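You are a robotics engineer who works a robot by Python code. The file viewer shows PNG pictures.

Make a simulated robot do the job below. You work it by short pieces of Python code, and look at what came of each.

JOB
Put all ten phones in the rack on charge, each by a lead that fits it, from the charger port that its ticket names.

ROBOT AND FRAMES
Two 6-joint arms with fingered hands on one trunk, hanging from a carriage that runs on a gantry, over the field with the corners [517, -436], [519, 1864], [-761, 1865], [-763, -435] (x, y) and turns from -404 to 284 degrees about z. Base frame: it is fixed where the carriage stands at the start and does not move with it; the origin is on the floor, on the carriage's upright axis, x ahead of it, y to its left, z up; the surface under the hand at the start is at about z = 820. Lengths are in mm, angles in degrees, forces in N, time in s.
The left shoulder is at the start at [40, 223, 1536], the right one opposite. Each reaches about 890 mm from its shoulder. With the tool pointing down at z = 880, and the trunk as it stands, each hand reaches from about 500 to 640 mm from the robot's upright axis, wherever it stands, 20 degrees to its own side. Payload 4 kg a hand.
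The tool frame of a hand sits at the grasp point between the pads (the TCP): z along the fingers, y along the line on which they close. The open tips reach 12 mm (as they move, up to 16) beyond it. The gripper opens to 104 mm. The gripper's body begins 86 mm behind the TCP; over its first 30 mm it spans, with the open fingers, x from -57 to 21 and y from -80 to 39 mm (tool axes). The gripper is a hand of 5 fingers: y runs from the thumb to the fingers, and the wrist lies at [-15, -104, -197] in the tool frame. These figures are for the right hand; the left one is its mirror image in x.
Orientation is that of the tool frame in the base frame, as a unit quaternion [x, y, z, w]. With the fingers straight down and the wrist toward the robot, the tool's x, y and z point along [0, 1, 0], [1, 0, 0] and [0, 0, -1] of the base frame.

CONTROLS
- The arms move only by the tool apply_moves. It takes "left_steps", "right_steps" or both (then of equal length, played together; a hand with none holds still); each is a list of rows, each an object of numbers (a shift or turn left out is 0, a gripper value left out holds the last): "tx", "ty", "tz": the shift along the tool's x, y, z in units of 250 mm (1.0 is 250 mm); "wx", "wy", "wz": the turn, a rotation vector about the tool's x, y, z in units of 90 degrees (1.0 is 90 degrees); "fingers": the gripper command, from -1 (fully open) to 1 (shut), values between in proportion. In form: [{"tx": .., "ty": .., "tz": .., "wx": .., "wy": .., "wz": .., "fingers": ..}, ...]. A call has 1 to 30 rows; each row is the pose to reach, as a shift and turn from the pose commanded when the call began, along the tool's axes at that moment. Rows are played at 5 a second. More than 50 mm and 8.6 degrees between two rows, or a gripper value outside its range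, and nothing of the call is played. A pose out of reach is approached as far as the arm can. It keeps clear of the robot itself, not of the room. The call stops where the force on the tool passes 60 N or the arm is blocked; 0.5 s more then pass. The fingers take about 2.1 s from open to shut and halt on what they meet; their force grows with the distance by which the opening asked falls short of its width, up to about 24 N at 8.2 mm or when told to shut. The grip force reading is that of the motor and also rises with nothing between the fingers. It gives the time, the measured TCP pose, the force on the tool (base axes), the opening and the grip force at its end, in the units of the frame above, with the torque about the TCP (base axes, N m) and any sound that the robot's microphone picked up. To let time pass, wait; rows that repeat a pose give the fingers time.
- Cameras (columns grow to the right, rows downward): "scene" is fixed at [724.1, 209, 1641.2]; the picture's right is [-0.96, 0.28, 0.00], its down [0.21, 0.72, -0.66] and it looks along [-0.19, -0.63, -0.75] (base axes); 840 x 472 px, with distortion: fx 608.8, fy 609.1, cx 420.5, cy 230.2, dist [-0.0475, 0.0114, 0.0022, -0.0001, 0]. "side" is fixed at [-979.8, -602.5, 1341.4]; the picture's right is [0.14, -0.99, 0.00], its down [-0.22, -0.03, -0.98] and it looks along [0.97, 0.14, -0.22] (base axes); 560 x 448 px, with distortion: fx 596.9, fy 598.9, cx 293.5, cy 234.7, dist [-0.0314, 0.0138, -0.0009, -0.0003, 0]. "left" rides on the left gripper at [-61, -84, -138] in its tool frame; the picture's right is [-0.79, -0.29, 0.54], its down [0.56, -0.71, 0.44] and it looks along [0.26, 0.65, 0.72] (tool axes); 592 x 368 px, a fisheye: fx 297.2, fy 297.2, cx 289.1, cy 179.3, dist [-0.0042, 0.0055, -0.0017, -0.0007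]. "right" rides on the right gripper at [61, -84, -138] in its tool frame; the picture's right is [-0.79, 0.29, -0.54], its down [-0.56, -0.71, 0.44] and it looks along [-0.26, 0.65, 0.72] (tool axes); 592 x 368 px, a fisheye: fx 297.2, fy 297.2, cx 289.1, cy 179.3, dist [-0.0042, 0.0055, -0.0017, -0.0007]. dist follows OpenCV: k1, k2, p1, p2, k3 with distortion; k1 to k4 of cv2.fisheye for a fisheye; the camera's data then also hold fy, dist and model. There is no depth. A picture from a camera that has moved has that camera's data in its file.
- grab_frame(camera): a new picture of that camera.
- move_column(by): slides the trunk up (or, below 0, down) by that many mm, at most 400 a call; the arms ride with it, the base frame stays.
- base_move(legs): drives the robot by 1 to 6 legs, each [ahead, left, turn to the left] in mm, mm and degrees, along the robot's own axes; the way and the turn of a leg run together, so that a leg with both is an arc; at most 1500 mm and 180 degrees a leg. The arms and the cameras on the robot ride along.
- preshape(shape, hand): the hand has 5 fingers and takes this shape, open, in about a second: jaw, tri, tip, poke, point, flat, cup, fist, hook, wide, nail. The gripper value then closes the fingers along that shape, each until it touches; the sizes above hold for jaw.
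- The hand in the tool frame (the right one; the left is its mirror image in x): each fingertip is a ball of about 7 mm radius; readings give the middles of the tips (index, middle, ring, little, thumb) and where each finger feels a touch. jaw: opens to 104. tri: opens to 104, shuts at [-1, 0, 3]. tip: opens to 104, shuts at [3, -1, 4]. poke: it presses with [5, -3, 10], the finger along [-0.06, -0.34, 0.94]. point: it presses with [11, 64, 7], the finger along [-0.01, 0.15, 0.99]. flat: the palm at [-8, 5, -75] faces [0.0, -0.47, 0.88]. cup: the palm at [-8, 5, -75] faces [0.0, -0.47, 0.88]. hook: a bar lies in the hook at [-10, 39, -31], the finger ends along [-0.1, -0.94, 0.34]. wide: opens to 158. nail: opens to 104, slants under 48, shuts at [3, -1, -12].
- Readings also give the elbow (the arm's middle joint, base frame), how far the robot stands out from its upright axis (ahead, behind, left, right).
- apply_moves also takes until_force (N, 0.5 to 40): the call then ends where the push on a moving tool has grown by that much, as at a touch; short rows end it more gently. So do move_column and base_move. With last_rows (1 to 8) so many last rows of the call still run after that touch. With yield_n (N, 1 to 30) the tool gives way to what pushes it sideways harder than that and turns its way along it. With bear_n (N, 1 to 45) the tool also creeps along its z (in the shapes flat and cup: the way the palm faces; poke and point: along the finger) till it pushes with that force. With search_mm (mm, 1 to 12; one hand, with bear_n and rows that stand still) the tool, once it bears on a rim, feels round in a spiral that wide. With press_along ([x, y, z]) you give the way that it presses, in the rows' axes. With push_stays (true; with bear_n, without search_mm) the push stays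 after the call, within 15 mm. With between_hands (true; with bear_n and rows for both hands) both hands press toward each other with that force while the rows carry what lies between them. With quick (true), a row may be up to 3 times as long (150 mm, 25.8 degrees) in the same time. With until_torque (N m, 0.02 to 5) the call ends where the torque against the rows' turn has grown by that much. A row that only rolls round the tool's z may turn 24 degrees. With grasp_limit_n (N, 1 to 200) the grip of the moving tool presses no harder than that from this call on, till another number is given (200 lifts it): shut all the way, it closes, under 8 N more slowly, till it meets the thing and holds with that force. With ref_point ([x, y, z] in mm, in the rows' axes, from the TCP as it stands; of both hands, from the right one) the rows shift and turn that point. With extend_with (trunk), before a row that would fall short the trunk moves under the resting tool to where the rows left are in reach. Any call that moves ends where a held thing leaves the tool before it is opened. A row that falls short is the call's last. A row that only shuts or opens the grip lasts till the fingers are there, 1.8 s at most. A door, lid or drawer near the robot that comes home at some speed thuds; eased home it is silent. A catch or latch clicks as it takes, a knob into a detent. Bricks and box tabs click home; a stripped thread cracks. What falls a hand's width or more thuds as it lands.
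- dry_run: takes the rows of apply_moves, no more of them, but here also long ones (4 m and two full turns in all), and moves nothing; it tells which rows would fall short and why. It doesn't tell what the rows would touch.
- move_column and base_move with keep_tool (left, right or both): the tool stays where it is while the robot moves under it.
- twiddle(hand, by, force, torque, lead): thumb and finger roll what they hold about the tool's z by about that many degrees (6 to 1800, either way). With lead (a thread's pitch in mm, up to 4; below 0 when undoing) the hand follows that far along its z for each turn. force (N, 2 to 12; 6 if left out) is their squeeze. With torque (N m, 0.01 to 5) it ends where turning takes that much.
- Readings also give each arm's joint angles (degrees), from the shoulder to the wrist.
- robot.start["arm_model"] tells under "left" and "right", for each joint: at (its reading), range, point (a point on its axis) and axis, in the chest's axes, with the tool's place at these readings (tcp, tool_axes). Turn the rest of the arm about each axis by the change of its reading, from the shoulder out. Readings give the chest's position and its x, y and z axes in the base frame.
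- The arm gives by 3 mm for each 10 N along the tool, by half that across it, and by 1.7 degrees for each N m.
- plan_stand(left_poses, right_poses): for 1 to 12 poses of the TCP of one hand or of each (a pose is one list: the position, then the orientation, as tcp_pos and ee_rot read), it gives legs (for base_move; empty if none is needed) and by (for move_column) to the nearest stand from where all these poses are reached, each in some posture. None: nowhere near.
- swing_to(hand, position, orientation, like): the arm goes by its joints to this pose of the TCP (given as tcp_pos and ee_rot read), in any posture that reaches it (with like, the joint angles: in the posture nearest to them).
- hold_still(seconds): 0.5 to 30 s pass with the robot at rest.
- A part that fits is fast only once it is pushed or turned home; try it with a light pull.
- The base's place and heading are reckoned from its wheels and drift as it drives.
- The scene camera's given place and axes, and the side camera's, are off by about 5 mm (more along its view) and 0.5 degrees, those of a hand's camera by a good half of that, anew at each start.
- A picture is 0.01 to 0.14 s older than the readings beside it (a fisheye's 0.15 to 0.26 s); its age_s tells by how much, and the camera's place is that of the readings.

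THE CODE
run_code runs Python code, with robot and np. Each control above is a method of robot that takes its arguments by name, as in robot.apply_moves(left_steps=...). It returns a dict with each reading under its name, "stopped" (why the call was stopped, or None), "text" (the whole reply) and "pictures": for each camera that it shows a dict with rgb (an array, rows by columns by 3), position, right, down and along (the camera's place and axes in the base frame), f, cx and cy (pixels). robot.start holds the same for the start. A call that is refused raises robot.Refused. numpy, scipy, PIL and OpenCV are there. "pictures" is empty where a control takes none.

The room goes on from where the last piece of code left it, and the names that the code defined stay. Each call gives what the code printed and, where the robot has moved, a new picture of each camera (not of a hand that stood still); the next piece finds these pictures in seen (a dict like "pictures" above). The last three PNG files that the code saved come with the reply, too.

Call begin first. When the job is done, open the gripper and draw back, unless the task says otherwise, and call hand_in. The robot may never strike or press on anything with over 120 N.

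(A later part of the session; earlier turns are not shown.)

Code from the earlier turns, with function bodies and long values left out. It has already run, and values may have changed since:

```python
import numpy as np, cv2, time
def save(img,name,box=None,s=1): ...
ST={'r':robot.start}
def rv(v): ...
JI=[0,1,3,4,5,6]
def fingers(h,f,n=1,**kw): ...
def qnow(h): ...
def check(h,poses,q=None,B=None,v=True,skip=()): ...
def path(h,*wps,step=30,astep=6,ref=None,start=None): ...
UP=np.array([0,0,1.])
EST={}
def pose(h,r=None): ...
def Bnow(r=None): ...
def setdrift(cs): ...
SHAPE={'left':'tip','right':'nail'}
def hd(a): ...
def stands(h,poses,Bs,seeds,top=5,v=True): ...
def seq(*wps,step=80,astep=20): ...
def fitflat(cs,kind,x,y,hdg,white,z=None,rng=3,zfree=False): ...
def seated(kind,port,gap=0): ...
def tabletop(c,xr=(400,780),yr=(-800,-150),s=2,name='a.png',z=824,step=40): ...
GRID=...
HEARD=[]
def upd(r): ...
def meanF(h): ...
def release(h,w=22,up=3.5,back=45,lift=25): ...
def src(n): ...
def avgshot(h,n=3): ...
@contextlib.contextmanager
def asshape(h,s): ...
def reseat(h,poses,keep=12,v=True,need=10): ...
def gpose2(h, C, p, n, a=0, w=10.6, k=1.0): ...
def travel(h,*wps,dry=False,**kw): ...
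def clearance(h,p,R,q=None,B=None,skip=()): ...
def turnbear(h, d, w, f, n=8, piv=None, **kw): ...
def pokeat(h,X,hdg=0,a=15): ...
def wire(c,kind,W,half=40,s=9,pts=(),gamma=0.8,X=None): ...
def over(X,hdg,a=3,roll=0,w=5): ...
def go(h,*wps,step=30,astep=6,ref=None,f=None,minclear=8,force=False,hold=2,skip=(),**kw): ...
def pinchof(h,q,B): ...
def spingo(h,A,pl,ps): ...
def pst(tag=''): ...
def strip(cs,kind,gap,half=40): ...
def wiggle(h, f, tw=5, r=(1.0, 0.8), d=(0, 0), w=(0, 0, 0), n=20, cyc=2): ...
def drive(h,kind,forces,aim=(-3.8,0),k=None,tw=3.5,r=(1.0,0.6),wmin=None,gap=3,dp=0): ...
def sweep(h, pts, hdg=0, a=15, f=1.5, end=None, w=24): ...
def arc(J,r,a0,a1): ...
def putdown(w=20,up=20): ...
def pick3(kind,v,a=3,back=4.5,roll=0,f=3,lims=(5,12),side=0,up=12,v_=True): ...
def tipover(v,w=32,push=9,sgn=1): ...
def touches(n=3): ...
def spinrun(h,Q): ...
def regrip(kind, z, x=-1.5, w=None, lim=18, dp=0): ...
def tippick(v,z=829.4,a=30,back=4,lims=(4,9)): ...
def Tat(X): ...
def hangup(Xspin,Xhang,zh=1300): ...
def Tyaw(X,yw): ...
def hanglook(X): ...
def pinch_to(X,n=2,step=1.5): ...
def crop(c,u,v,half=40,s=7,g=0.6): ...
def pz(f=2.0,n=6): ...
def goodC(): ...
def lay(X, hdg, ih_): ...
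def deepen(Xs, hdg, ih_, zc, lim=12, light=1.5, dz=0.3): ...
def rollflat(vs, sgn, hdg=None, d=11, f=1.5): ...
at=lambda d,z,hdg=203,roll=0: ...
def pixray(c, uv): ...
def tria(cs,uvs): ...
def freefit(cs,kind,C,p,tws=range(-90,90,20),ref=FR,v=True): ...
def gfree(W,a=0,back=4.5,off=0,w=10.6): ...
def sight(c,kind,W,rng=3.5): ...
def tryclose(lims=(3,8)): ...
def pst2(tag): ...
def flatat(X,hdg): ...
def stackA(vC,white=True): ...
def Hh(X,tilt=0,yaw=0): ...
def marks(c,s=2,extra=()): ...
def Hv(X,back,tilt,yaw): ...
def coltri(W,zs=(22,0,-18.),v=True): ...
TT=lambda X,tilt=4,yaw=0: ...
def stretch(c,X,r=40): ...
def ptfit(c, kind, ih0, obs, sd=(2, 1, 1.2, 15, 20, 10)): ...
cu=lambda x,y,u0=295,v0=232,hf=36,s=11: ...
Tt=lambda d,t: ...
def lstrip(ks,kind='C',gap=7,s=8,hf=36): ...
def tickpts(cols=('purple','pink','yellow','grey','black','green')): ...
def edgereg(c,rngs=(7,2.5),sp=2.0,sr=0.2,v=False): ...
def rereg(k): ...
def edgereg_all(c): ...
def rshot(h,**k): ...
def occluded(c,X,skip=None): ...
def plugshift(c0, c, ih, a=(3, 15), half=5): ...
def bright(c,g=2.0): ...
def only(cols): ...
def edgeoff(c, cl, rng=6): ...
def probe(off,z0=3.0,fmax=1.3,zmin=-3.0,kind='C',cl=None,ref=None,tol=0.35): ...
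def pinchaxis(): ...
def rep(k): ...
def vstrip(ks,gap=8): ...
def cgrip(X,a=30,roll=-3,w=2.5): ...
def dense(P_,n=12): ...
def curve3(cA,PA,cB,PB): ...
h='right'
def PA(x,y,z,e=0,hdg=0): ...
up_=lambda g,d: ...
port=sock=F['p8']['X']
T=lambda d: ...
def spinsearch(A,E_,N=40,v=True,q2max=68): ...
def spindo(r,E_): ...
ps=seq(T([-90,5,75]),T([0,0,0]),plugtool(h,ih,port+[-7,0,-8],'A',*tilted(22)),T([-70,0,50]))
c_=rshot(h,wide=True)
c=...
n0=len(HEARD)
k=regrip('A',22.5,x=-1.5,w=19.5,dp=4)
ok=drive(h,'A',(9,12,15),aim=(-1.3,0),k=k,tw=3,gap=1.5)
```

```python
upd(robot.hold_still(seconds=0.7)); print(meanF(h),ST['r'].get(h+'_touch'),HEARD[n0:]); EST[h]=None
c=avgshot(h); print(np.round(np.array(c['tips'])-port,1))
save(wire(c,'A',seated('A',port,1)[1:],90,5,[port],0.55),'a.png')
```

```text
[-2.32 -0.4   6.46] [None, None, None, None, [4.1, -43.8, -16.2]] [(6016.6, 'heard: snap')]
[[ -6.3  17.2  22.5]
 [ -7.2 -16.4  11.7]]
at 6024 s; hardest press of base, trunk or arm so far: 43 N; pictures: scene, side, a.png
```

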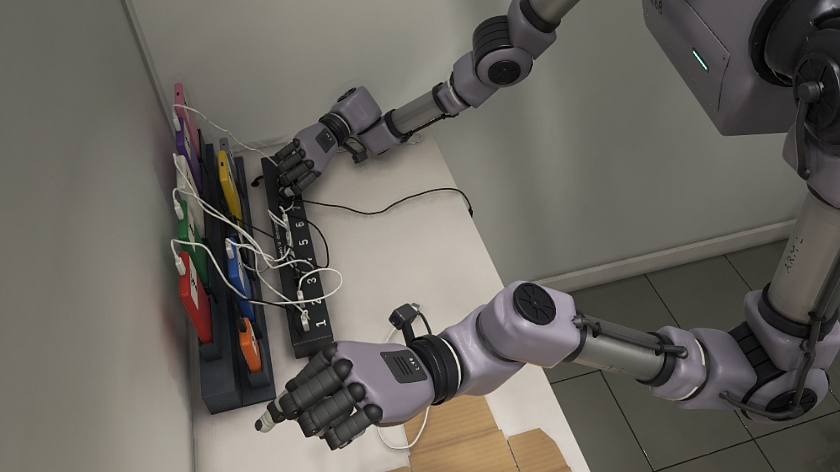

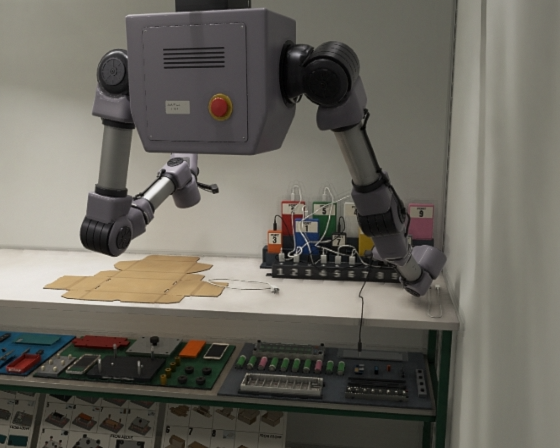

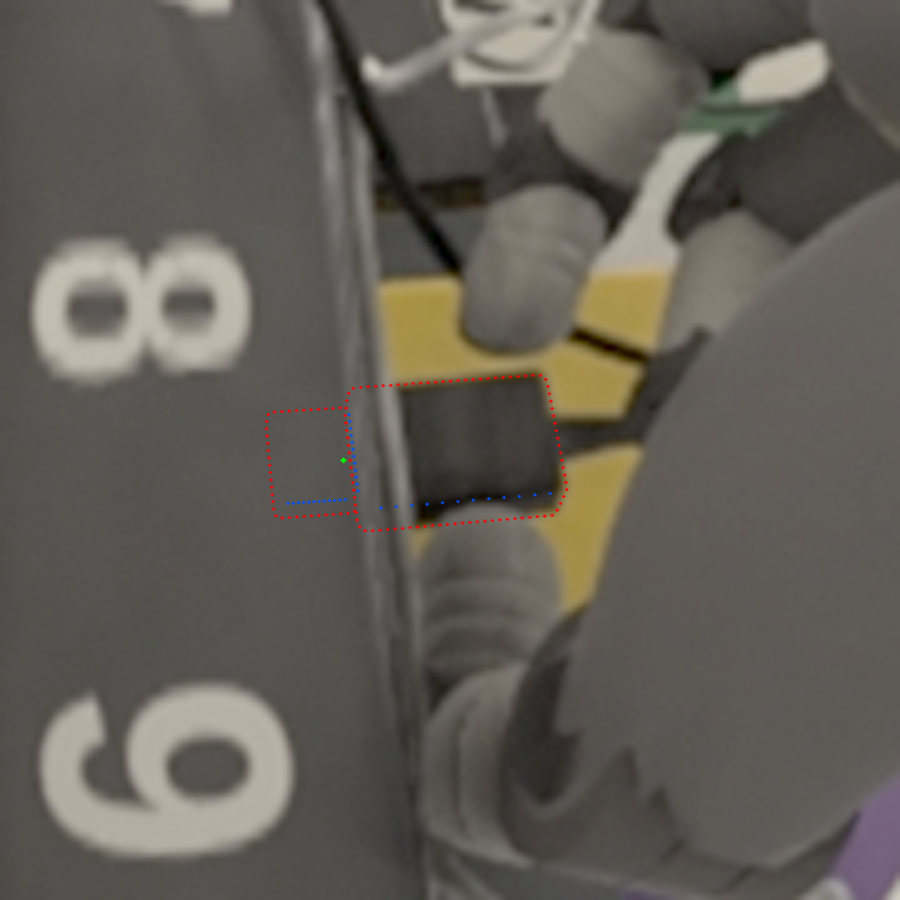

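```python
p,R=pose(h); go(h,(p+[0,0,9],R),step=2,minclear=-14); upd(robot.hold_still(seconds=0.6)); print(meanF(h),ST['r'].get(h+'_touch'))
p,R=pose(h); r=go(h,(p+[-22,0,8],R),step=4,minclear=-14,until_force=4); print(r['stopped'],ST['r'].get(h+'_touch'))
if not r['stopped']:
    go(h,(p+[-60,10,35],R),step=8,minclear=-14)
c=avgshot(h); print(HEARD[n0:],meanF(h))
save(wire(c,'A',seated('A',port,1)[1:],90,5,[port],0.55),'a.png')
```

```text
[ 0.02 -0.01 -0.07] None
None None
[(6016.6, 'heard: snap')] [ 0.03  0.1  -0.18]
at 6031 s; hardest press of base, trunk or arm so far: 43 N; pictures: scene, right, side, a.png
```

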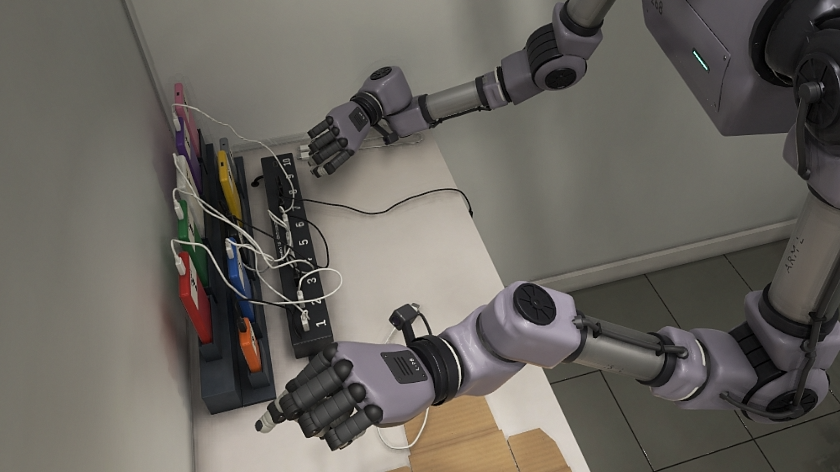

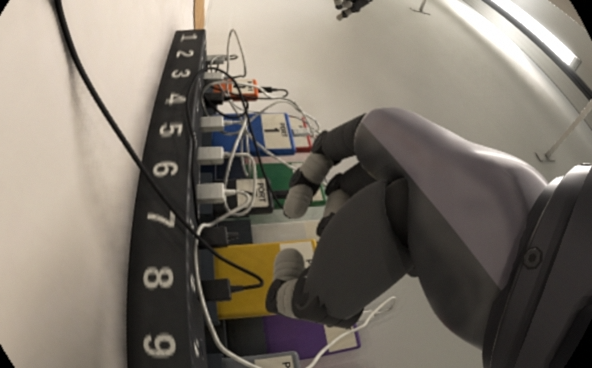

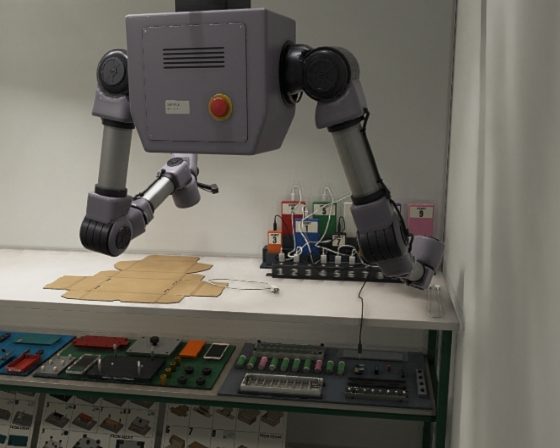

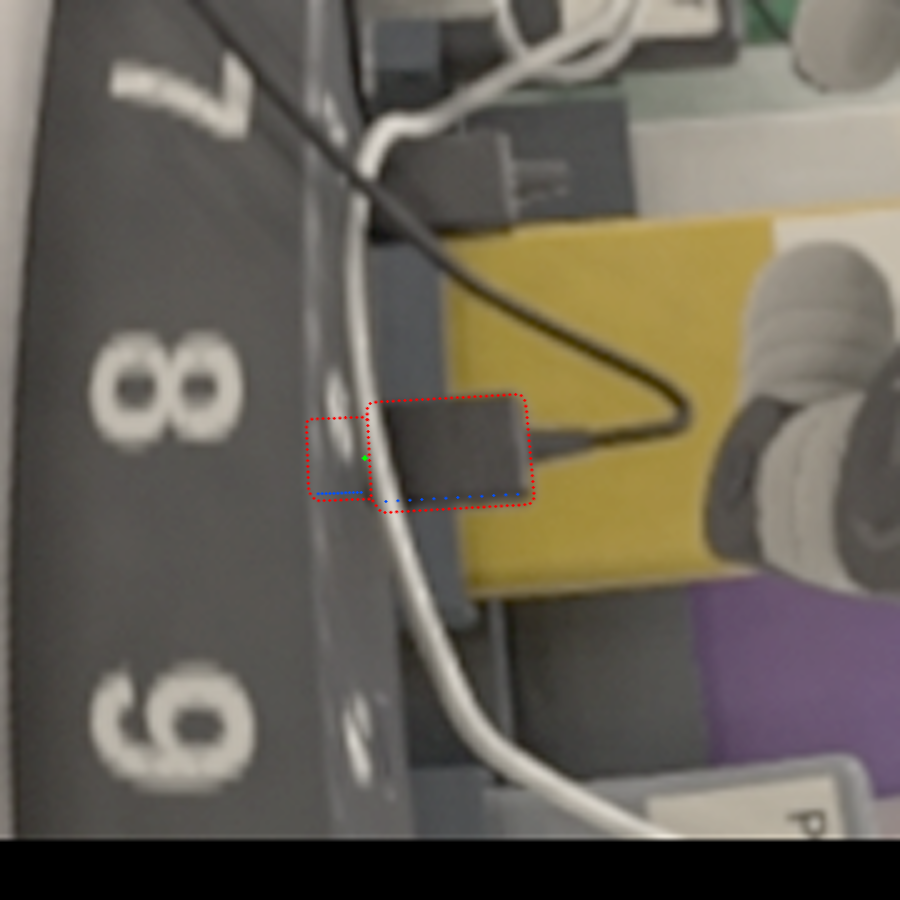

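```python
for n in ['shove','pokeat','locate2','pick3','nailpick','putdown','PA','flatat','tabletop','ready','choose','travel','gpose2','hover','over','Tat','lay','go','transit','reseat']:
    try: print(src(n)); print('-----')
    except Exception as e: print(n,e)
```

```text
nclear=-2); go(h,(g[0]+[0,0,10],g[1]),minclear=-2); c=shot(h)
    go(h,(g[0]+[0,0,5],g[1]),step=3,minclear=-5,until_force=6); bear(h,f,10); c1=rshot(h); t=ST['r'][h+'_touch']
    if np.mean(c1['tips'],0)[2]>831: print('NOT DOWN',c1['tips'],t); return None,[c1]
    for lim in lims: upd(robot.apply_moves(**{h+'_steps':[{'fingers':1.0}]*6},bear_n=f,press_along=dn(h),grasp_limit_n=lim)); EST[h]=None
    c2=rshot(h)
    if ST['r'][h+'_grip_width']<0.8: print('NOTHING HELD'); return None,[c1,c2]
    vv,s_=fitflat([c2],kind,*v,None,rng=3); ih0=ihfrom(c2,kind,vv)
    lift(h,up,4); c3=rshot(h); print('roll',roll,'f',f,'down',t[0] is not None,t[4] is not None,'|',*touches()); return ih0,[c1,c2,c3]

-----
#61 def nailpick(h,kind,v,a=22,back=1.5,side=0,lim=5,bear=3,lift=22):
    p_=hd(v[2]); g=gpose(h,np.array([v[0],v[1],828.3])-back*p_+side*np.cross(UP,p_),p_,UP,a,PL[kind]['W'])
    go(h,(g[0]+[0,0,22],g[1]),minclear=-2); go(h,(g[0]+[0,0,11],g[1]),minclear=-2); c=shot(h)
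    go(h,(g[0]+[0,0,10],g[1]),minclear=-2)
    quiet(go,h,(g[0]+[0,0,-5],g[1]),step=1.5,until_force=2.5,minclear=-9); EST[h]=None
    upd(robot.apply_moves(**{h+'_steps':[{}]*5},bear_n=bear,press_along=dn(h))); c2=tshot(h); print(' tips',c2['tips'],c2['n'])
    if np.mean(c2['tips'],0)[2]>830.6: print('NOT DOWN'); return [c2]
    upd(robot.apply_moves(**{h+'_steps':[{'fingers':1.0}]*3},bear_n=bear,press_along=dn(h),grasp_limit_n=lim)); EST[h]=None
    c3=tshot(h); p,R=pose(h); go(h,(p+[0,0,lift],R),step=5,minclear=-9); c4=tshot(h)
    return [c2,c3,c4]

-----
#359 def putdown(w=20,up=20):
    bear(h,2,10); c1=rshot(h)
    if np.mean(c1['tips'],0)[2]>833: bear(h,2,10); c1=rshot(h)
    if np.mean(c1['tips'],0)[2]>833: raise RuntimeError('not down %s'%c1['tips'])
    upd(robot.apply_moves(**{h+'_steps':[{'fingers':fw(w)}]*4})); EST[h]=None; lift(h,up,4); return np.mean(c1['tips'],0)

-----
#577 def PA(x,y,z,e=0,hdg=0):
    e=np.radians(e); p=hd(hdg)*np.cos(e)+UP*np.sin(e); n=-hd(hdg)*np.sin(e)+UP*np.cos(e); return plugtool(h,ih,np.array([x,y,z],float)+20.7*p,'A',p,n)

-----
#492 def flatat(X,hdg): return lay(X,hdg,ih)

-----
#68 def tabletop(c,xr=(400,780),yr=(-800,-150),s=2,name='a.png',z=824,step=40): save(grid(ortho(c,z,xr,yr,s),xr,yr,s,step),name)

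-----
#68 def ready(h,poses,**k):
    B,q=choose(h,poses,**k); moved=np.abs(B-Bnow()).max()>=6; transit(h,B,q); go(h,poses[0]); c=shot(h,wide=moved,v=moved)
    if moved and c['n']>=5: setdrift([c])
    return c

-----
#71 def choose(h,poses,keep=14,v=True,Bs=None):
    q0=qnow(h); pen=lambda o:(0 if o[5][5]*q0[5]>0 else 6)
    cur=stands(h,poses,Bnow()[None],np.vstack([q0[None],seedsfor(h)]),v=False); cur.sort(key=lambda o:-(min(o[0],25)-pen(o)))
    if cur and cur[0][0]>=keep: o=cur[0]
    else:
        out=stands(h,poses,GRID[h] if Bs is None else Bs,seedsfor(h),v=False); B0=Bnow()
        out.sort(key=lambda o:-(min(o[0],30)-pen(o)/2-np.linalg.norm(o[1][:3]-B0[:3])/150-abs(o[1][3]-B0[3])/20)); o=None
        for cand in out[:300]:
            if bodyclear(cand[1])>40 and tclear(other(h),STOW[other(h)],cand[1])>50: o=cand; break
        if o is None: raise RuntimeError('no stand (%d raw)'%len(out))
    if v: print('stand',round(o[0]),o[1],'margin',round(o[2]),'clear',round(o[3]),'q5',round(o[4]),np.round(o[5][JI]).astype(int),np.round(o[6][JI]).astype(int))
    return o[1],o[5]

-----
#157 def travel(h,*wps,dry=False,**kw):
    steps,q,B=plan(h,seq(pose(h),*wps,step=60,astep=15),qnow(h),Bnow())
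    if not dry: run(h,steps,**kw)
    return steps

-----
#143 def gpose2(h,C,p,n,a=0,w=10.6,k=1.0):
    # as gpose, but (k=1) the tool's own z, not the line of the tips, sets the roll
    p=unit(p); n=unit(np.array(n,float)-p*(p@np.array(n,float)))
    z=p*np.sin(np.radians(a))-n*np.cos(np.radians(a)); y=np.cross(p,n) if h=='right' else np.cross(n,p)
    I,T=tips(h,w); d=I-T; d[2]*=(1-k); yy=unit(d); zz=unit(np.array([0,0,1.])-yy*yy[2]); G=np.stack([np.cross(yy,zz),yy,zz],1); R=frameYZ(y,z)@G.T
    return np.array(C,float)-R@((I+T)/2),R

-----
#68 def hover(h,x,y,hdg,a=22,w=15.4,dz=90):
    g=gpose(h,(x,y,828.3),hd(hdg),UP,a,w); return (g[0]-25*hd(hdg)+[0,0,dz],g[1]),g

-----
#292 def over(X,hdg,a=3,roll=0,w=5):
    g=gpose2(h,X,hd(hdg),UP,a,w); Q=rv(hd(hdg)*roll*(1 if h=='right' else -1)); X=np.array(X,float); return X+Q@(g[0]-X),Q@g[1]

-----
#399 def Tat(X): return plugtool(h,ih,np.array(X,float),'A',pw,nw)

-----
#443 def lay(X,hdg,ih_):
    # tool pose that puts the held plug flat with its centre at X
    C,p,n=ih_; M=np.stack([p,np.cross(n,p),n],1); W_=np.stack([hd(hdg),np.cross(UP,hd(hdg)),UP],1); R=W_@M.T; return np.array(X,float)-R@C,R

-----
#295 def go(h,*wps,step=30,astep=6,ref=None,f=None,minclear=8,force=False,hold=2,skip=(),**kw):
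    ps=path(h,*wps,step=step,astep=astep,ref=ref); o=check(h,ps,v=False,skip=skip)
    c0=clearance(h,*pose(h),qnow(h),Bnow(),skip)[0]
    if not force and (o['bad'] or o['clear'][0]<min(minclear,c0-0.5) or o['jump']>45): raise RuntimeError('path refused %s'%o)
    ps=ps+[ps[-1]]*hold
    r=play(h,ps,f,**kw); p,R=mpose(h)
    e=np.linalg.norm(p-ps[-1][0]); ea=np.linalg.norm(logR(R.T@ps[-1][1])); short=[l for l in r['text'].split('\n') if 'out of reach' in l]
    if short or (not r['stopped'] and (e>15 or ea>4)): EST[h]=None; raise RuntimeError('fell short by %.1f %.1f %s'%(e,ea,short))
    return r

-----
#71 def transit(h,B1,q1,minc=28,dry=False):
    B0=Bnow(); B1=np.array(B1,float); q0=qnow(h); q1=np.array(q1,float); oh=other(h); qo=qnow(oh); same=np.abs(B1-B0).max()<6
    def both(hh,q,B): return np.array([clearance(hh,*armspheres(hh,q,B),q,B)[0],tclear(hh,q,B)])
    def jl(a,b,B): return np.min([both(h,a+(b-a)*s,B) for s in np.linspace(0,1,14)[1:]],0)
    cap=np.minimum(np.minimum(both(h,q0,B0),both(h,q1,B1)),[80,60]); w0,w1,wm=q0[4:],q1[4:],(q0[4:]+q1[4:])/2
    up=lambda q,d,e:np.array([q[0]+e,q[1],0,min(q[3]+d,136),*q[4:]])
    cands=[[q0],[q1]]+[[up(q,d,e)] for q in (q0,q1,(q0+q1)/2) for d,e in ((25,5),(25,-20),(45,-30))]
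    for arm in ([-30,15,0,120],[-45,20,0,125],[-10,10,0,125],[-45,45,0,110]): cands+=[[np.array([*arm,*w0]),np.array([*arm,*w1])]]
    best=None
    for i,ms in enumerate(cands):
        if any(abs(m[5])<20 for m in ms) and i>1: continue
        a=jl(q0,ms[0],B0) if i else np.array([999.,999]); b=jl(ms[-1],q1,B1) if i!=1 else np.array([999.,999])
        if len(ms)>1: a=np.minimum(a,jl(ms[0],ms[1],B0))
        for tf in ((True,) if same else (True,False)):
            L=[] if same else bpath(B0,B1,tf)
            c=np.min([a,b]+[np.minimum(np.minimum(both(h,ms[-1],B),both(oh,qo,B)),bodyclear(B)) for B in L[1:]],0)
            s=np.minimum(c,cap).sum()-(0 if i<2 else 3*len(ms))
            if best is None or s>best[0]: best=(s,c,i,ms,tf)
    s,c,i,ms,tf=best; print('transit via',i,'clear',np.round(c),'cap',np.round(cap))
    if c[0]<min(minc,cap[0]-4) or c[1]<min(5,cap[1]-10): raise RuntimeError('transit too close')
    if dry: return
    if i:
        for m in ms: jgo(h,m)
    if not same: goto_base(B1[0],B1[1],B1[3],B1[2],tf)
    if i!=1: jgo(h,q1)
    EST[h]=None

-----
#139 def reseat(h,poses,keep=12,v=True,need=10):
    q0=qnow(h); ps=[pose(h)]+list(poses); cur=stands(h,ps[1:],Bnow()[None],[q0],v=False)
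    if cur and cur[0][0]>=keep and Bnow()[0]<208 and np.abs(cur[0][5]-q0).max()<45: print('stay',round(cur[0][0])); return
    out=[o for o in stands(h,ps,GRID[h],[q0],v=False) if o[0]>=need]; B0=Bnow(); out.sort(key=lambda o:-(min(o[0],28)-np.linalg.norm(o[1][:3]-B0[:3])/80-abs(o[1][3]-B0[3])/10))
    for o in out[:60]:
        res=[(track(h,o[1],tf),tf) for tf in ((False,) if B0[0]>206 else (True,False))]; (m,q),tf=max(res,key=lambda r:r[0][0])
        if m>=min(8,marginb(h,q0[None])[0]-1) and np.abs(q-o[5]).max()<5:
            print('reseat',round(o[0]),o[1],'way',round(m),np.round(o[5][JI]).astype(int),np.round(o[6][JI]).astype(int))
            goto_base(o[1][0],o[1][1],o[1][3],o[1][2],tf,keep_tool=h); return
    raise RuntimeError('no stand to slide to (%d)'%len(out))

-----
at 6031 s; hardest press of base, trunk or arm so far: 43 N; pictures: none, as the robot has not moved
```

```python
for n in ['shove','pokeat','locate2']:
    try: print(src(n)); print('-----')
    except Exception as e: print(n,e)
p_,R_=pose(h)
for g in (over((620,-680,900),0),over((620,-700,900),-30),over((620,-700,900),0,15),over((650,-763,828),0,15),over((650,-763,828),-30,15),over((650,-763,828),-60,15),over((650,-763,828),-90,15)):
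    print(clearance(h,*g)[:3], np.round(g[0]))
```

```text
#259 def shove(h,X,ds,hdg=0,a=15,f=1.5,end='nail',w=24):
    # one fingertip down on the table at X, then along the shifts ds
    if SHAPE[h]!='poke': upd(robot.preshape(shape='poke',hand=h)); SHAPE[h]='poke'; fingers(h,1.0,2)
    g=pokeat(h,[X[0],X[1],TZ+8.0],hdg,a)
    go(h,(g[0]+[0,0,35],g[1]),minclear=-2); c=rshot(h); go(h,(g[0]+[0,0,11],g[1]),minclear=-2); c=rshot(h); go(h,(g[0]+[0,0,3],g[1]),step=3,minclear=-6)
    bear(h,f,10); c1=rshot(h); print(' on',np.round(ptip(c1),1),meanF(h),c1['n'])
    for d in ds:
        R=pose(h)[1]; n=min(28,max(3,int(np.linalg.norm(d)/4))); rows=[]
        for k in list(range(1,n+1))+[n,n]:
            t=R.T@np.array([d[0],d[1],0.])*k/n/250; rows.append(dict(tx=float(t[0]),ty=float(t[1]),tz=float(t[2])))
        upd(robot.apply_moves(**{h+'_steps':rows},bear_n=f,press_along=dn(h))); EST[h]=None
    c2=rshot(h); print(' at',np.round(ptip(c2),1),meanF(h)); lift(h,12,4); lift(h,33,11)
    if end: shape(h,end,w)
    return [c1,c2]

-----
#259 def pokeat(h,X,hdg=0,a=15):
    with asshape(h,'tip'): R=gpose2(h,X,hd(hdg),UP,a,0)[1]
    return np.array(X,float)-R@np.array([5.3*(1 if h=='right' else -1),-2.4,2.5]),R

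-----
#169 def locate2(h,kind,x,y,hdg,white,a=3,rng=6,extra=(),flip=0):
    g=gpose2(h,(x,y,828),hd(hdg+flip),UP,a,PL[kind]['W']); go(h,(g[0]-22*hd(hdg+flip)+[0,0,38],g[1]),minclear=0); c=rshot(h)
    if c['n']<2: EST[h]=toolof(c)
    v,sc=fitflat([c]+list(extra),kind,x,y,hdg,white,rng=rng); print('flat',v,round(sc,3),'n',c['n']); c['W']=(kind,np.array([v[0],v[1],TZ+PL[kind]['T']/2]),hd(v[2]),UP)
    return v,c

-----
(63.5, 'wally', 6) [ 617. -680.  887.]
(54.2, 'wally', 6) [ 617. -698.  887.]
(43.5, 'wally', 6) [ 620. -700.  887.]
(-19.5, 'wally', 6) [ 650. -763.  815.]
(-5.9, 'wally', 6) [ 650. -763.  815.]
(-1.9, 'wally', 4) [ 650. -763.  815.]
(-41.9, 'wally', 4) [ 650. -763.  815.]
at 6031 s; hardest press of base, trunk or arm so far: 43 N; pictures: none, as the robot has not moved
```

```python
p_,R_=pose(h); print(np.round(p_),np.round(qnow(h)))
travel(h,(p_+[-40,25,60],R_),over((600,-600,960),-20),over((620,-690,910),-20),minclear=0)
EST[h]=None; c_=rshot(h,wide=True); print(c_['n'],Bnow(),np.round(qnow(h)))
if c_['n']>=4: setdrift([c_])
c_=avgshot(h); print(c_['n'],fitflat([c_],'A',676,-752,0,True,rng=6),fitflat([c_],'C',674,-778,0,True,rng=6))
tabletop(c_,xr=(440,740),yr=(-820,-660),s=5,step=20)
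```

```text
[ 686. -604.  921.] [  4.  17.   0.  60. -61.  61.  12.]
  stand [ 200. -120. 1440.   20.] poses 16 score 12 [ -16   61   66 -141   85  -46]
Traceback (most recent call last):
  File "code621", line 2, in <module>
    travel(h,(p_+[-40,25,60],R_),over((600,-600,960),-20),over((620,-690,910),-20),minclear=0)
    ~~~~~~^^^^^^^^^^^^^^^^^^^^^^^^^^^^^^^^^^^^^^^^^^^^^^^^^^^^^^^^^^^^^^^^^^^^^^^^^^^^^^^^^^^^
  File "code157", line 33, in travel
    if not dry: run(h,steps,**kw)
                ~~~^^^^^^^^^^^^^^
  File "code157", line 29, in run
    r=go(h,*ps,step=step,astep=astep,minclear=minclear,**kw)
  File "code295", line 10, in go
    if not force and (o['bad'] or o['clear'][0]<min(minclear,c0-0.5) or o['jump']>45): raise RuntimeError('path refused %s'%o)
                                                                                       ^^^^^^^^^^^^^^^^^^^^^^^^^^^^^^^^^^^^^^^
RuntimeError: path refused {'n': 47, 'bad': None, 'margin': 19, 'jump': 22, 'clear': (-20.8, 'wally', 3, 14), 'q': array([ -17.,   61.,    0.,   67., -140.,   85.,  -44.])}
at 6040 s; hardest press of base, trunk or arm so far: 43 N; pictures: scene, right, left, side
```

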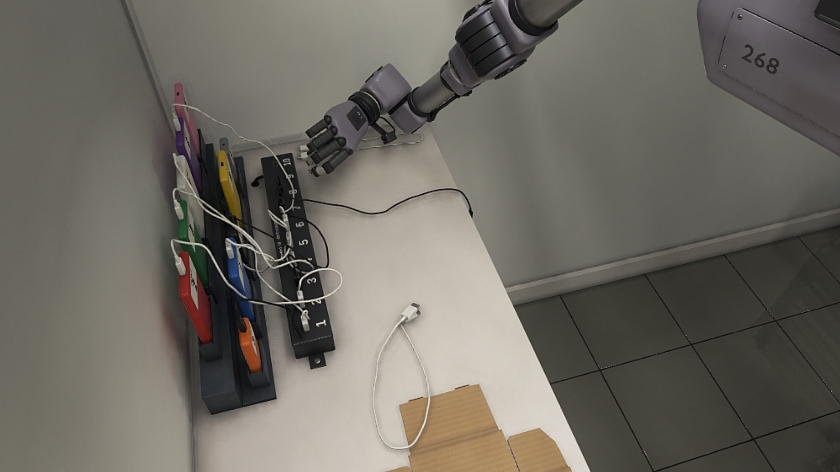

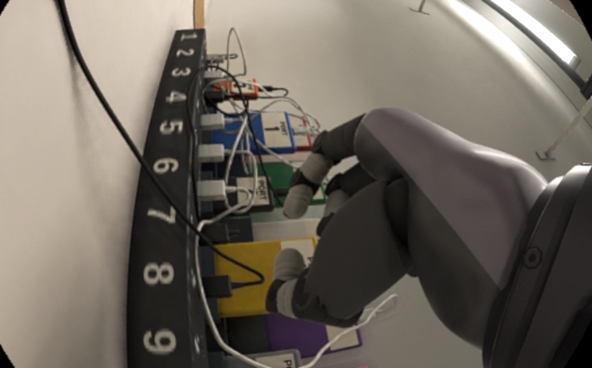

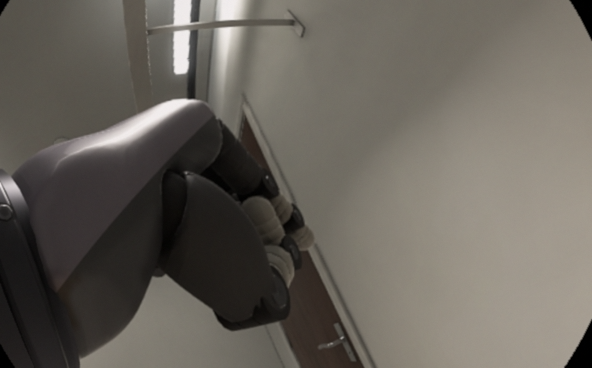

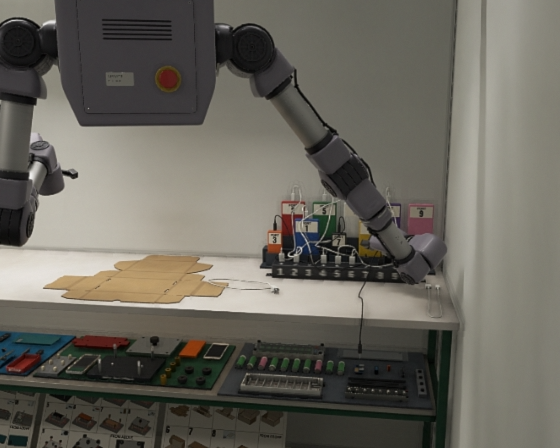

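```python
EST[h]=None; p_,R_=pose(h)
travel(h,(p_+[-40,45,50],R_),(p_+[-80,90,70],R_),over((600,-530,980),-20),over((600,-600,960),-20),over((620,-690,910),-20),minclear=0)
EST[h]=None; c_=rshot(h,wide=True); print(c_['n'],Bnow(),np.round(qnow(h)))
if c_['n']>=4: setdrift([c_])
c_=avgshot(h); print(c_['n'],fitflat([c_],'A',676,-752,0,True,rng=6),fitflat([c_],'C',674,-778,0,True,rng=6))
tabletop(c_,xr=(440,740),yr=(-820,-660),s=5,step=20)
```

```text
stand [ 200. -170. 1440.   10.] poses 10 score 20 [-12  55  75 -80  88  -4]
  stand [ 200.  -20. 1440.   20.] poses 10 score 23 [  -9   62   43 -141   73  -63]
0 [ 197.94  -18.97 1438.2    20.09] [  -7.   61.    0.   40. -142.   73.  -64.]
0 (array([ 676.67, -751.59,   -4.83]), np.float64(0.2907723752006425)) (array([ 675.37, -777.9 ,   -5.78]), np.float64(0.269227795398902))
at 6062 s; hardest press of base, trunk or arm so far: 43 N; pictures: scene, right, left, side, a.png
```

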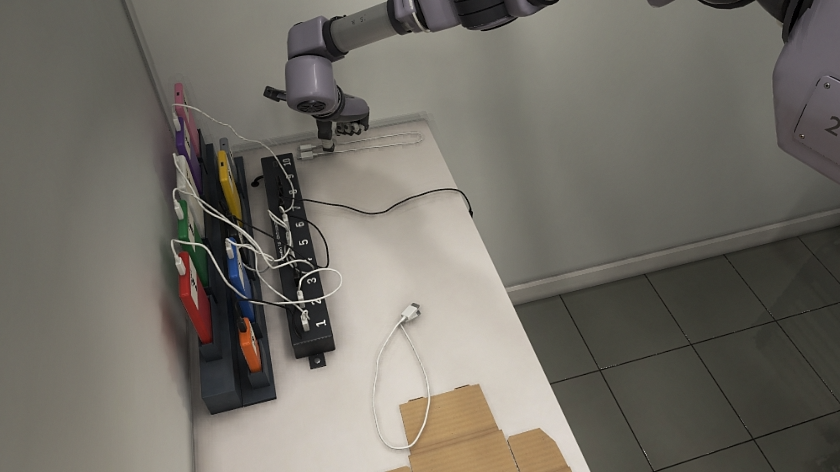

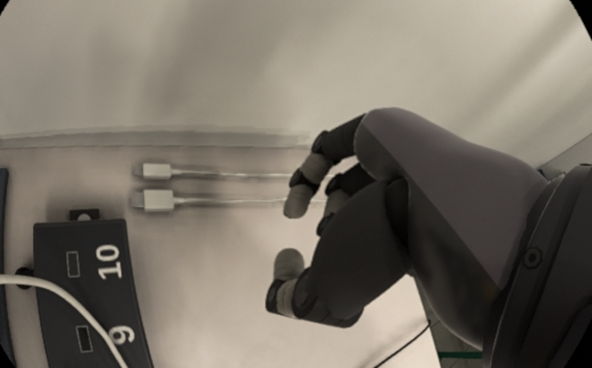

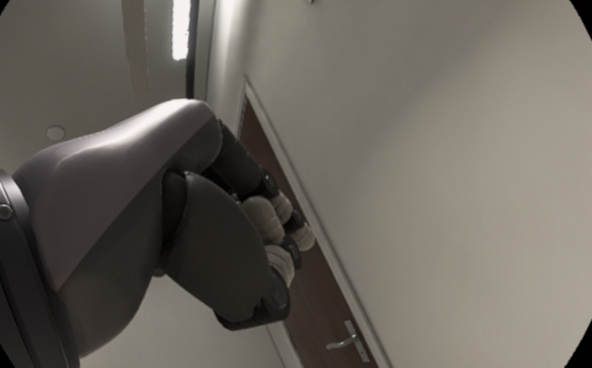

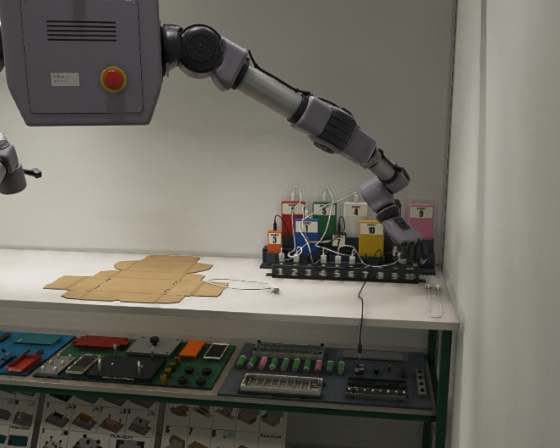

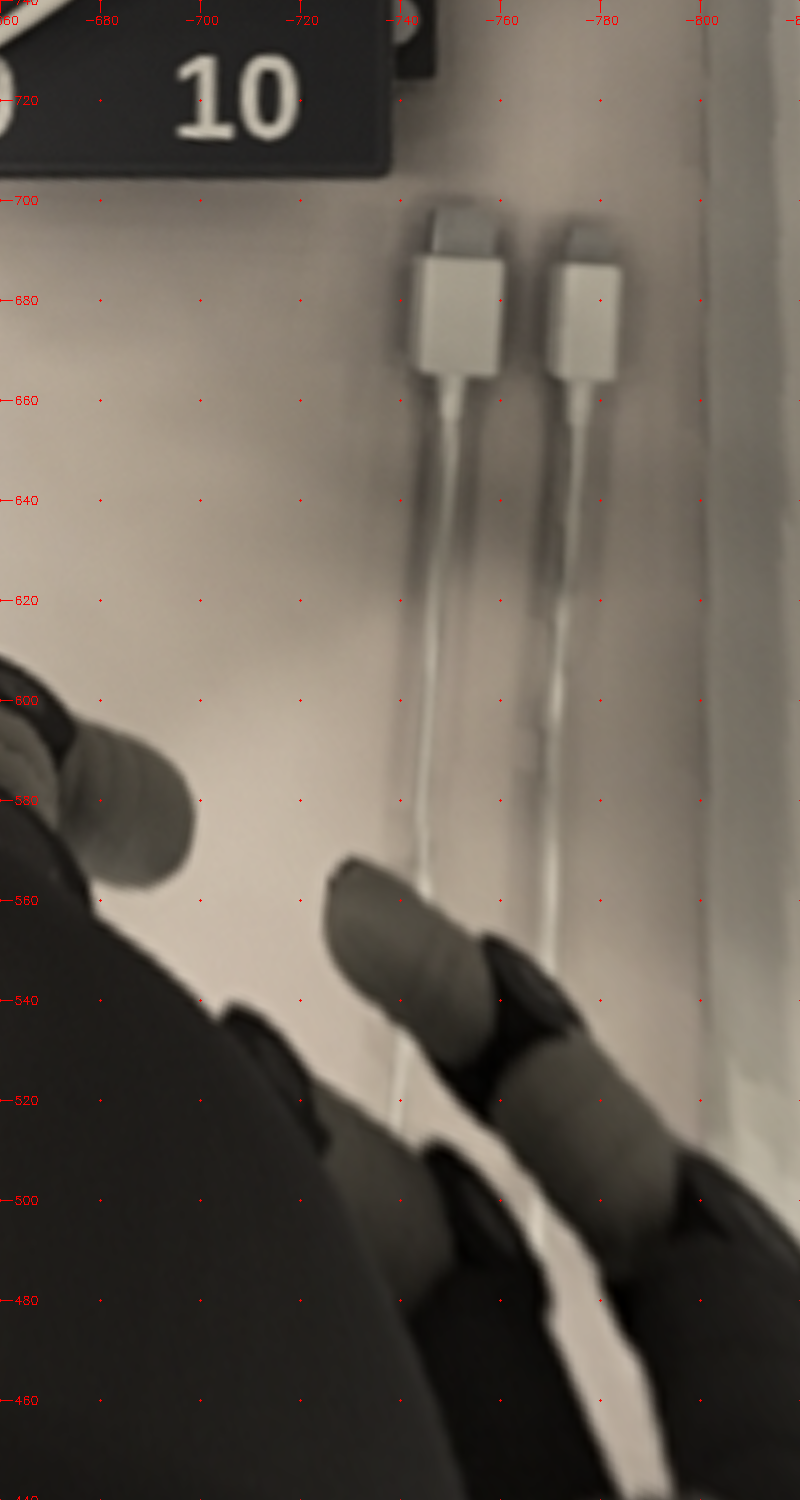

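```python
_pokeat0=pokeat; LEAN=[0]
def pokeat(h,X,hdg=0,a=15):
    p,R=_pokeat0(h,X,hdg,a); Q=rv([-LEAN[0],0,0]); X=np.array(X,float); return X+Q@(p-X),Q@R
with asshape(h,'poke'):
    for l in (0,10,20,28):
        LEAN[0]=l; print(l,[clearance(h,*pokeat(h,[654,-763.5,828],hd_,15))[:3] for hd_ in (-20,0,15)],[clearance(h,*pokeat(h,[646,-710,828],hd_,15))[:3] for hd_ in (-20,0,15)])
print([clearance(h,*over((x,y,828),0,3,0,25))[:3] for x,y in ((664,-705),(664,-715),(664,-725))])
print([(hd_,clearance(h,*over((575,-660,828),hd_,3,0,15))[:3]) for hd_ in (90,120,140,160)])
print([(hd_,clearance('left',*gpose2('left',(575,-660,828),hd(hd_),UP,3,15),skip=('hand',))[:3]) for hd_ in (90,120,140,160,180)])
print(src('_clear0') if False else '', src('spheres'))
```

```text
0 [(-0.4, 'wally', 5), (-10.4, 'wally', 5), (-15.5, 'wally', 5)] [(15.5, 'table', 7), (15.5, 'table', 7), (15.5, 'table', 7)]
10 [(10.5, 'wally', 5), (0.6, 'wally', 5), (-6.0, 'wally', 11)] [(16.2, 'table', 7), (16.6, 'table', 7), (16.8, 'table', 7)]
20 [(16.3, 'table', 7), (12.2, 'wally', 5), (3.4, 'wally', 11)] [(16.3, 'table', 7), (17.1, 'table', 7), (17.5, 'table', 7)]
28 [(13.6, 'table', 16), (17.2, 'table', 7), (11.3, 'wally', 11)] [(13.6, 'table', 16), (17.2, 'table', 7), (17.7, 'table', 7)]
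[(8.5, 'table', 10), (8.5, 'table', 10), (8.5, 'table', 10)]
[(90, (8.6, 'table', 10)), (120, (8.6, 'table', 10)), (140, (-6.4, 'wally', 3)), (160, (-23.1, 'wally', 3))]
[(90, (1.5, 'table', 7)), (120, (1.5, 'table', 7)), (140, (1.5, 'table', 7)), (160, (1.5, 'table', 7)), (180, (1.5, 'table', 7))]
 #204 def spheres(h,p,R,q=None,B=None):
    S_=(HSP if SHAPE[h]=='poke' else HSN).copy()
    if h=='left': S_[:,0]*=-1
    C=S_[:,:3]@R.T+p; r=S_[:,3]
    if q is not None:
        pts=fkb(h,np.array(q)[None])[2][0]@Rz(B[3]).T+B[:3]
        sh,el,wr=pts[1],pts[2],pts[4]
        ex=[(sh,95),(sh*.5+el*.5,65),(el,85),(el*.7+wr*.3,70),(el*.4+wr*.6,50),(el*.15+wr*.85,55)]
        C=np.vstack([C,[e[0] for e in ex]]); r=np.concatenate([r,[e[1] for e in ex]])
    return C,r
at 6062 s; hardest press of base, trunk or arm so far: 43 N; pictures: none, as the robot has not moved
```

```python
LEAN[0]=20
upd(robot.preshape(shape='poke',hand=h)); SHAPE[h]='poke'; fingers(h,1.0,2); EST[h]=None
ps=seq(pokeat(h,[654,-745,880],-10),pokeat(h,[654,-763.5,828],-10),pokeat(h,[646,-708,828],-10),over((664,-705,828),0),over((640,-690,900),0)); reseat(h,ps,keep=16,need=14); EST[h]=None
go(h,pokeat(h,[645,-735,885],-10),minclear=0); c_=avgshot(h); print(c_['n'],Bnow(),np.round(qnow(h)),fitflat([c_],'A',676,-752,-3,True,rng=6),fitflat([c_],'C',674,-778,-3,True,rng=6))
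tabletop(c_,xr=(600,740),yr=(-820,-660),s=5,step=20)
```

```text
Traceback (most recent call last):
  File "code624", line 3, in <module>
    ps=seq(pokeat(h,[654,-745,880],-10),pokeat(h,[654,-763.5,828],-10),pokeat(h,[646,-708,828],-10),over((664,-705,828),0),over((640,-690,900),0)); reseat(h,ps,keep=16,need=14); EST[h]=None
                                                                                                                                                    ~~~~~~^^^^^^^^^^^^^^^^^^^^^^
  File "code139", line 10, in reseat
    raise RuntimeError('no stand to slide to (%d)'%len(out))
RuntimeError: no stand to slide to (0)
at 6065 s; hardest press of base, trunk or arm so far: 43 N; pictures: scene, right, side
```

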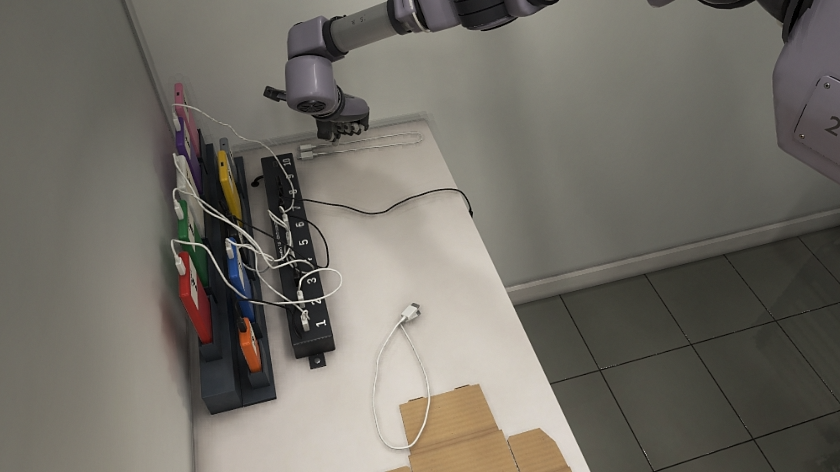

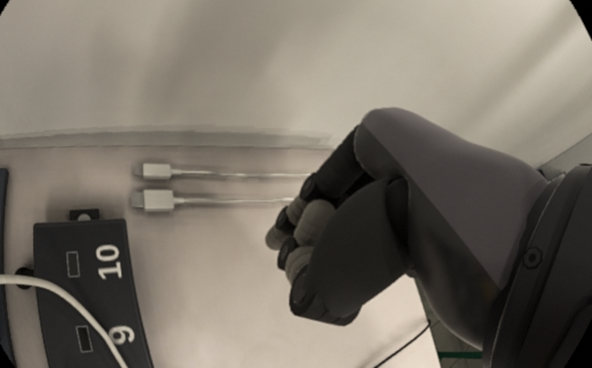

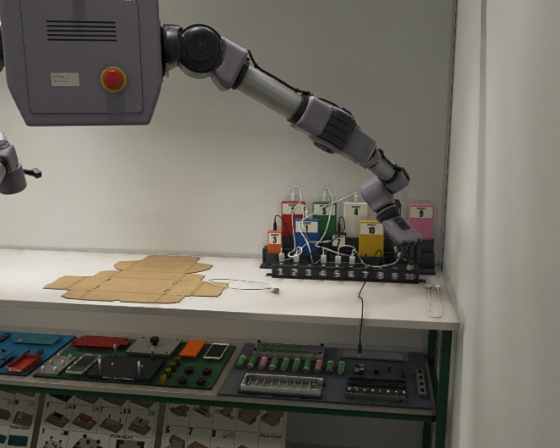

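```python
print(src('stands')); print(GRID['right'].min(0),GRID['right'].max(0),len(GRID['right']))
for l,hd_ in ((20,-10),(20,0),(20,10),(12,-10),(28,10)):
    LEAN[0]=l; ps=seq(pokeat(h,[654,-745,880],hd_),pokeat(h,[654,-763.5,828],hd_),pokeat(h,[646,-708,828],hd_))
    out=stands(h,ps,GRID[h],[qnow(h)],v=False); out.sort(key=lambda o:-o[0]); print(l,hd_,len(out),[(round(o[0]),o[1].tolist(),np.round(o[5][JI]).astype(int).tolist()) for o in out[:2]])
```

```text
#19 def stands(h,poses,Bs,seeds,top=5,v=True):
    out=[]
    for s in seeds:
        idx=np.arange(len(Bs)); Q=np.repeat(np.array(s,float)[None],len(Bs),0); M=np.full(len(Bs),99.); C=np.full(len(Bs),999.); S5=np.full(len(Bs),99.); Q0=None
        for i,(p,R) in enumerate(poses):
            Qn,E=ikb(h,p,R,Bs[idx],Q,25 if i==0 else 10); ok=E<1.5
            if i>0: ok&=np.abs(Qn-Q).max(1)<60
            else: Q0=Qn.copy()
            M=np.minimum(M,marginb(h,Qn)); C=np.minimum(C,armclear(h,Qn,Bs[idx])); S5=np.minimum(S5,np.abs(Qn[:,5]))
            idx,Q,M,C,S5,Q0=idx[ok],Qn[ok],M[ok],C[ok],S5[ok],Q0[ok]
            if len(idx)==0: break
        for k in range(len(idx)): out.append((min(M[k],C[k]/2,S5[k]*1.5),Bs[idx[k]],M[k],C[k],S5[k],Q0[k],Q[k]))
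    out.sort(key=lambda o:-o[0])
    if v:
        for o in out[:top]: print(round(o[0]),o[1],'margin',round(o[2]),'clear',round(o[3]),'q5',round(o[4]),np.round(o[5][JI]).astype(int),np.round(o[6][JI]).astype(int))
    return out

[ -50. -420. 1340.  -40.] [ 200.  180. 1590.  100.] 7020
20 -10 230 [(24, [-50.0, -420.0, 1390.0, 70.0], [-42, 67, 49, -123, 78, -14]), (21, [-50.0, -370.0, 1340.0, 60.0], [-41, 76, 56, -123, 81, -16])]
20 0 213 [(19, [0.0, -370.0, 1440.0, 70.0], [-47, 60, 52, -132, 68, -15]), (17, [-50.0, -420.0, 1390.0, 70.0], [-49, 69, 55, -123, 73, -17])]
20 10 168 [(14, [0.0, -370.0, 1390.0, 60.0], [-52, 74, 70, -132, 72, -15]), (14, [0.0, -370.0, 1440.0, 70.0], [-52, 61, 57, -135, 64, -18])]
12 -10 287 [(24, [50.0, -120.0, 1340.0, 40.0], [-42, 78, 46, -120, 60, -39]), (22, [-50.0, -370.0, 1390.0, 60.0], [-33, 69, 48, -125, 75, -24])]
28 10 114 [(14, [0.0, -420.0, 1440.0, 80.0], [-52, 55, 55, -137, 72, -13]), (13, [-50.0, -320.0, 1390.0, 70.0], [-50, 64, 46, -134, 65, -26])]
at 6065 s; hardest press of base, trunk or arm so far: 43 N; pictures: none, as the robot has not moved
```

```python
LEAN[0]=15; HD=-15
ps=seq(pokeat(h,[645,-735,885],HD),pokeat(h,[654,-763.5,860],HD),pokeat(h,[654,-763.5,828],HD),pokeat(h,[646,-708,828],HD),pokeat(h,[646,-708,875],HD)); print([clearance(h,*g)[:3] for g in ps])
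reseat(h,ps,keep=16,need=12); EST[h]=None
go(h,pokeat(h,[645,-735,885],HD),minclear=0); c_=avgshot(h); print(c_['n'],Bnow(),np.round(qnow(h)),fitflat([c_],'A',676,-752,-3,True,rng=6),fitflat([c_],'C',674,-778,-3,True,rng=6))
tabletop(c_,xr=(600,740),yr=(-820,-660),s=5,step=20)
```

```text
[(41.8, 'wally', 5), (13.3, 'wally', 5), (13.3, 'wally', 5), (16.5, 'table', 7), (58.2, 'charger', 9)]
Traceback (most recent call last):
  File "code626", line 3, in <module>
    reseat(h,ps,keep=16,need=12); EST[h]=None
    ~~~~~~^^^^^^^^^^^^^^^^^^^^^^
  File "code139", line 10, in reseat
    raise RuntimeError('no stand to slide to (%d)'%len(out))
RuntimeError: no stand to slide to (7)
at 6065 s; hardest press of base, trunk or arm so far: 43 N; pictures: none, as the robot has not moved
```

```python
for g in (pokeat(h,[625,-690,900],HD),pokeat(h,[625,-670,900],HD),pokeat(h,[600,-640,920],HD)):
    o=check(h,path(h,g),v=False); print(o)
out=stands(h,[pokeat(h,[625,-670,900],HD)]+ps,GRID[h],[qnow(h)],v=True,top=8)
print(Bnow())
```

```text
{'n': 4, 'bad': None, 'margin': 6, 'jump': 9, 'clear': (72.0, 'wally', 5, 0), 'q': array([ -21.,   62.,    0.,   62., -158.,   72.,  -33.])}
{'n': 4, 'bad': None, 'margin': 6, 'jump': 10, 'clear': (77.0, 'wally', 5, 0), 'q': array([ -22.,   61.,    0.,   66., -158.,   75.,  -31.])}
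{'n': 4, 'bad': None, 'margin': 11, 'jump': 14, 'clear': (84.5, 'wally', 5, 0), 'q': array([ -32.,   67.,    0.,   79., -153.,   79.,  -21.])}
21 [   0. -320. 1340.   50.] margin 21 clear 45 q5 81 [ -40   83   78 -119   89   -1] [ -32   75   68 -128   89  -11]
21 [   0. -420. 1440.   70.] margin 21 clear 64 q5 69 [ -45   66   67 -120   82    5] [ -39   61   55 -125   78   -5]
20 [  50. -420. 1490.   70.] margin 20 clear 57 q5 65 [ -40   55   68 -132   84    7] [ -35   52   55 -135   78   -1]
19 [   0. -370. 1390.   60.] margin 19 clear 54 q5 76 [ -46   76   74 -117   84    4] [ -39   69   63 -125   83   -6]
19 [  50. -370. 1440.   60.] margin 19 clear 41 q5 73 [ -40   64   77 -130   88    6] [ -37   60   65 -134   83   -2]
18 [ 100. -420. 1490.   70.] margin 19 clear 36 q5 68 [ -45   54   77 -133   85   15] [ -42   51   66 -135   79    7]
18 [  50. -320. 1440.   60.] margin 18 clear 82 q5 66 [ -48   67   73 -125   79    5] [ -42   62   61 -130   76   -5]
17 [  50. -270. 1390.   50.] margin 17 clear 79 q5 72 [ -49   78   78 -122   80    2] [ -40   70   67 -130   79   -9]
[ 197.94  -18.97 1438.2    20.09]
at 6065 s; hardest press of base, trunk or arm so far: 43 N; pictures: none, as the robot has not moved
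```

```python
travel(h,pokeat(h,[620,-660,905],HD),minclear=0); EST[h]=None
reseat(h,ps,keep=16,need=14); EST[h]=None
c_=rshot(h,wide=True); print(c_['n'])
if c_['n']>=4: setdrift([c_])
go(h,pokeat(h,[645,-735,885],HD),minclear=0); c_=avgshot(h); print(c_['n'],Bnow(),np.round(qnow(h)),fitflat([c_],'A',676,-752,-3,True,rng=6),fitflat([c_],'C',674,-778,-3,True,rng=6))
tabletop(c_,xr=(600,740),yr=(-820,-660),s=5,step=20)
```

```text
stand [  50. -170. 1390.   40.] poses 2 score 29 [ -35   73   72 -135   83  -13]
reseat 16 [  50. -220. 1340.   40.] way 19 [ -47   89   83 -118   82   -1] [ -31   75   70 -134   85  -17]
0
0 [  48.49 -218.71 1339.8    39.91] [ -37.   79.    0.   67. -128.   79.  -17.] (array([ 676.87, -752.46,   -5.49]), np.float64(0.29074473928195893)) (array([ 675.53, -778.54,   -5.35]), np.float64(0.2751279474172487))
at 6082 s; hardest press of base, trunk or arm so far: 43 N; pictures: scene, right, left, side, a.png
```

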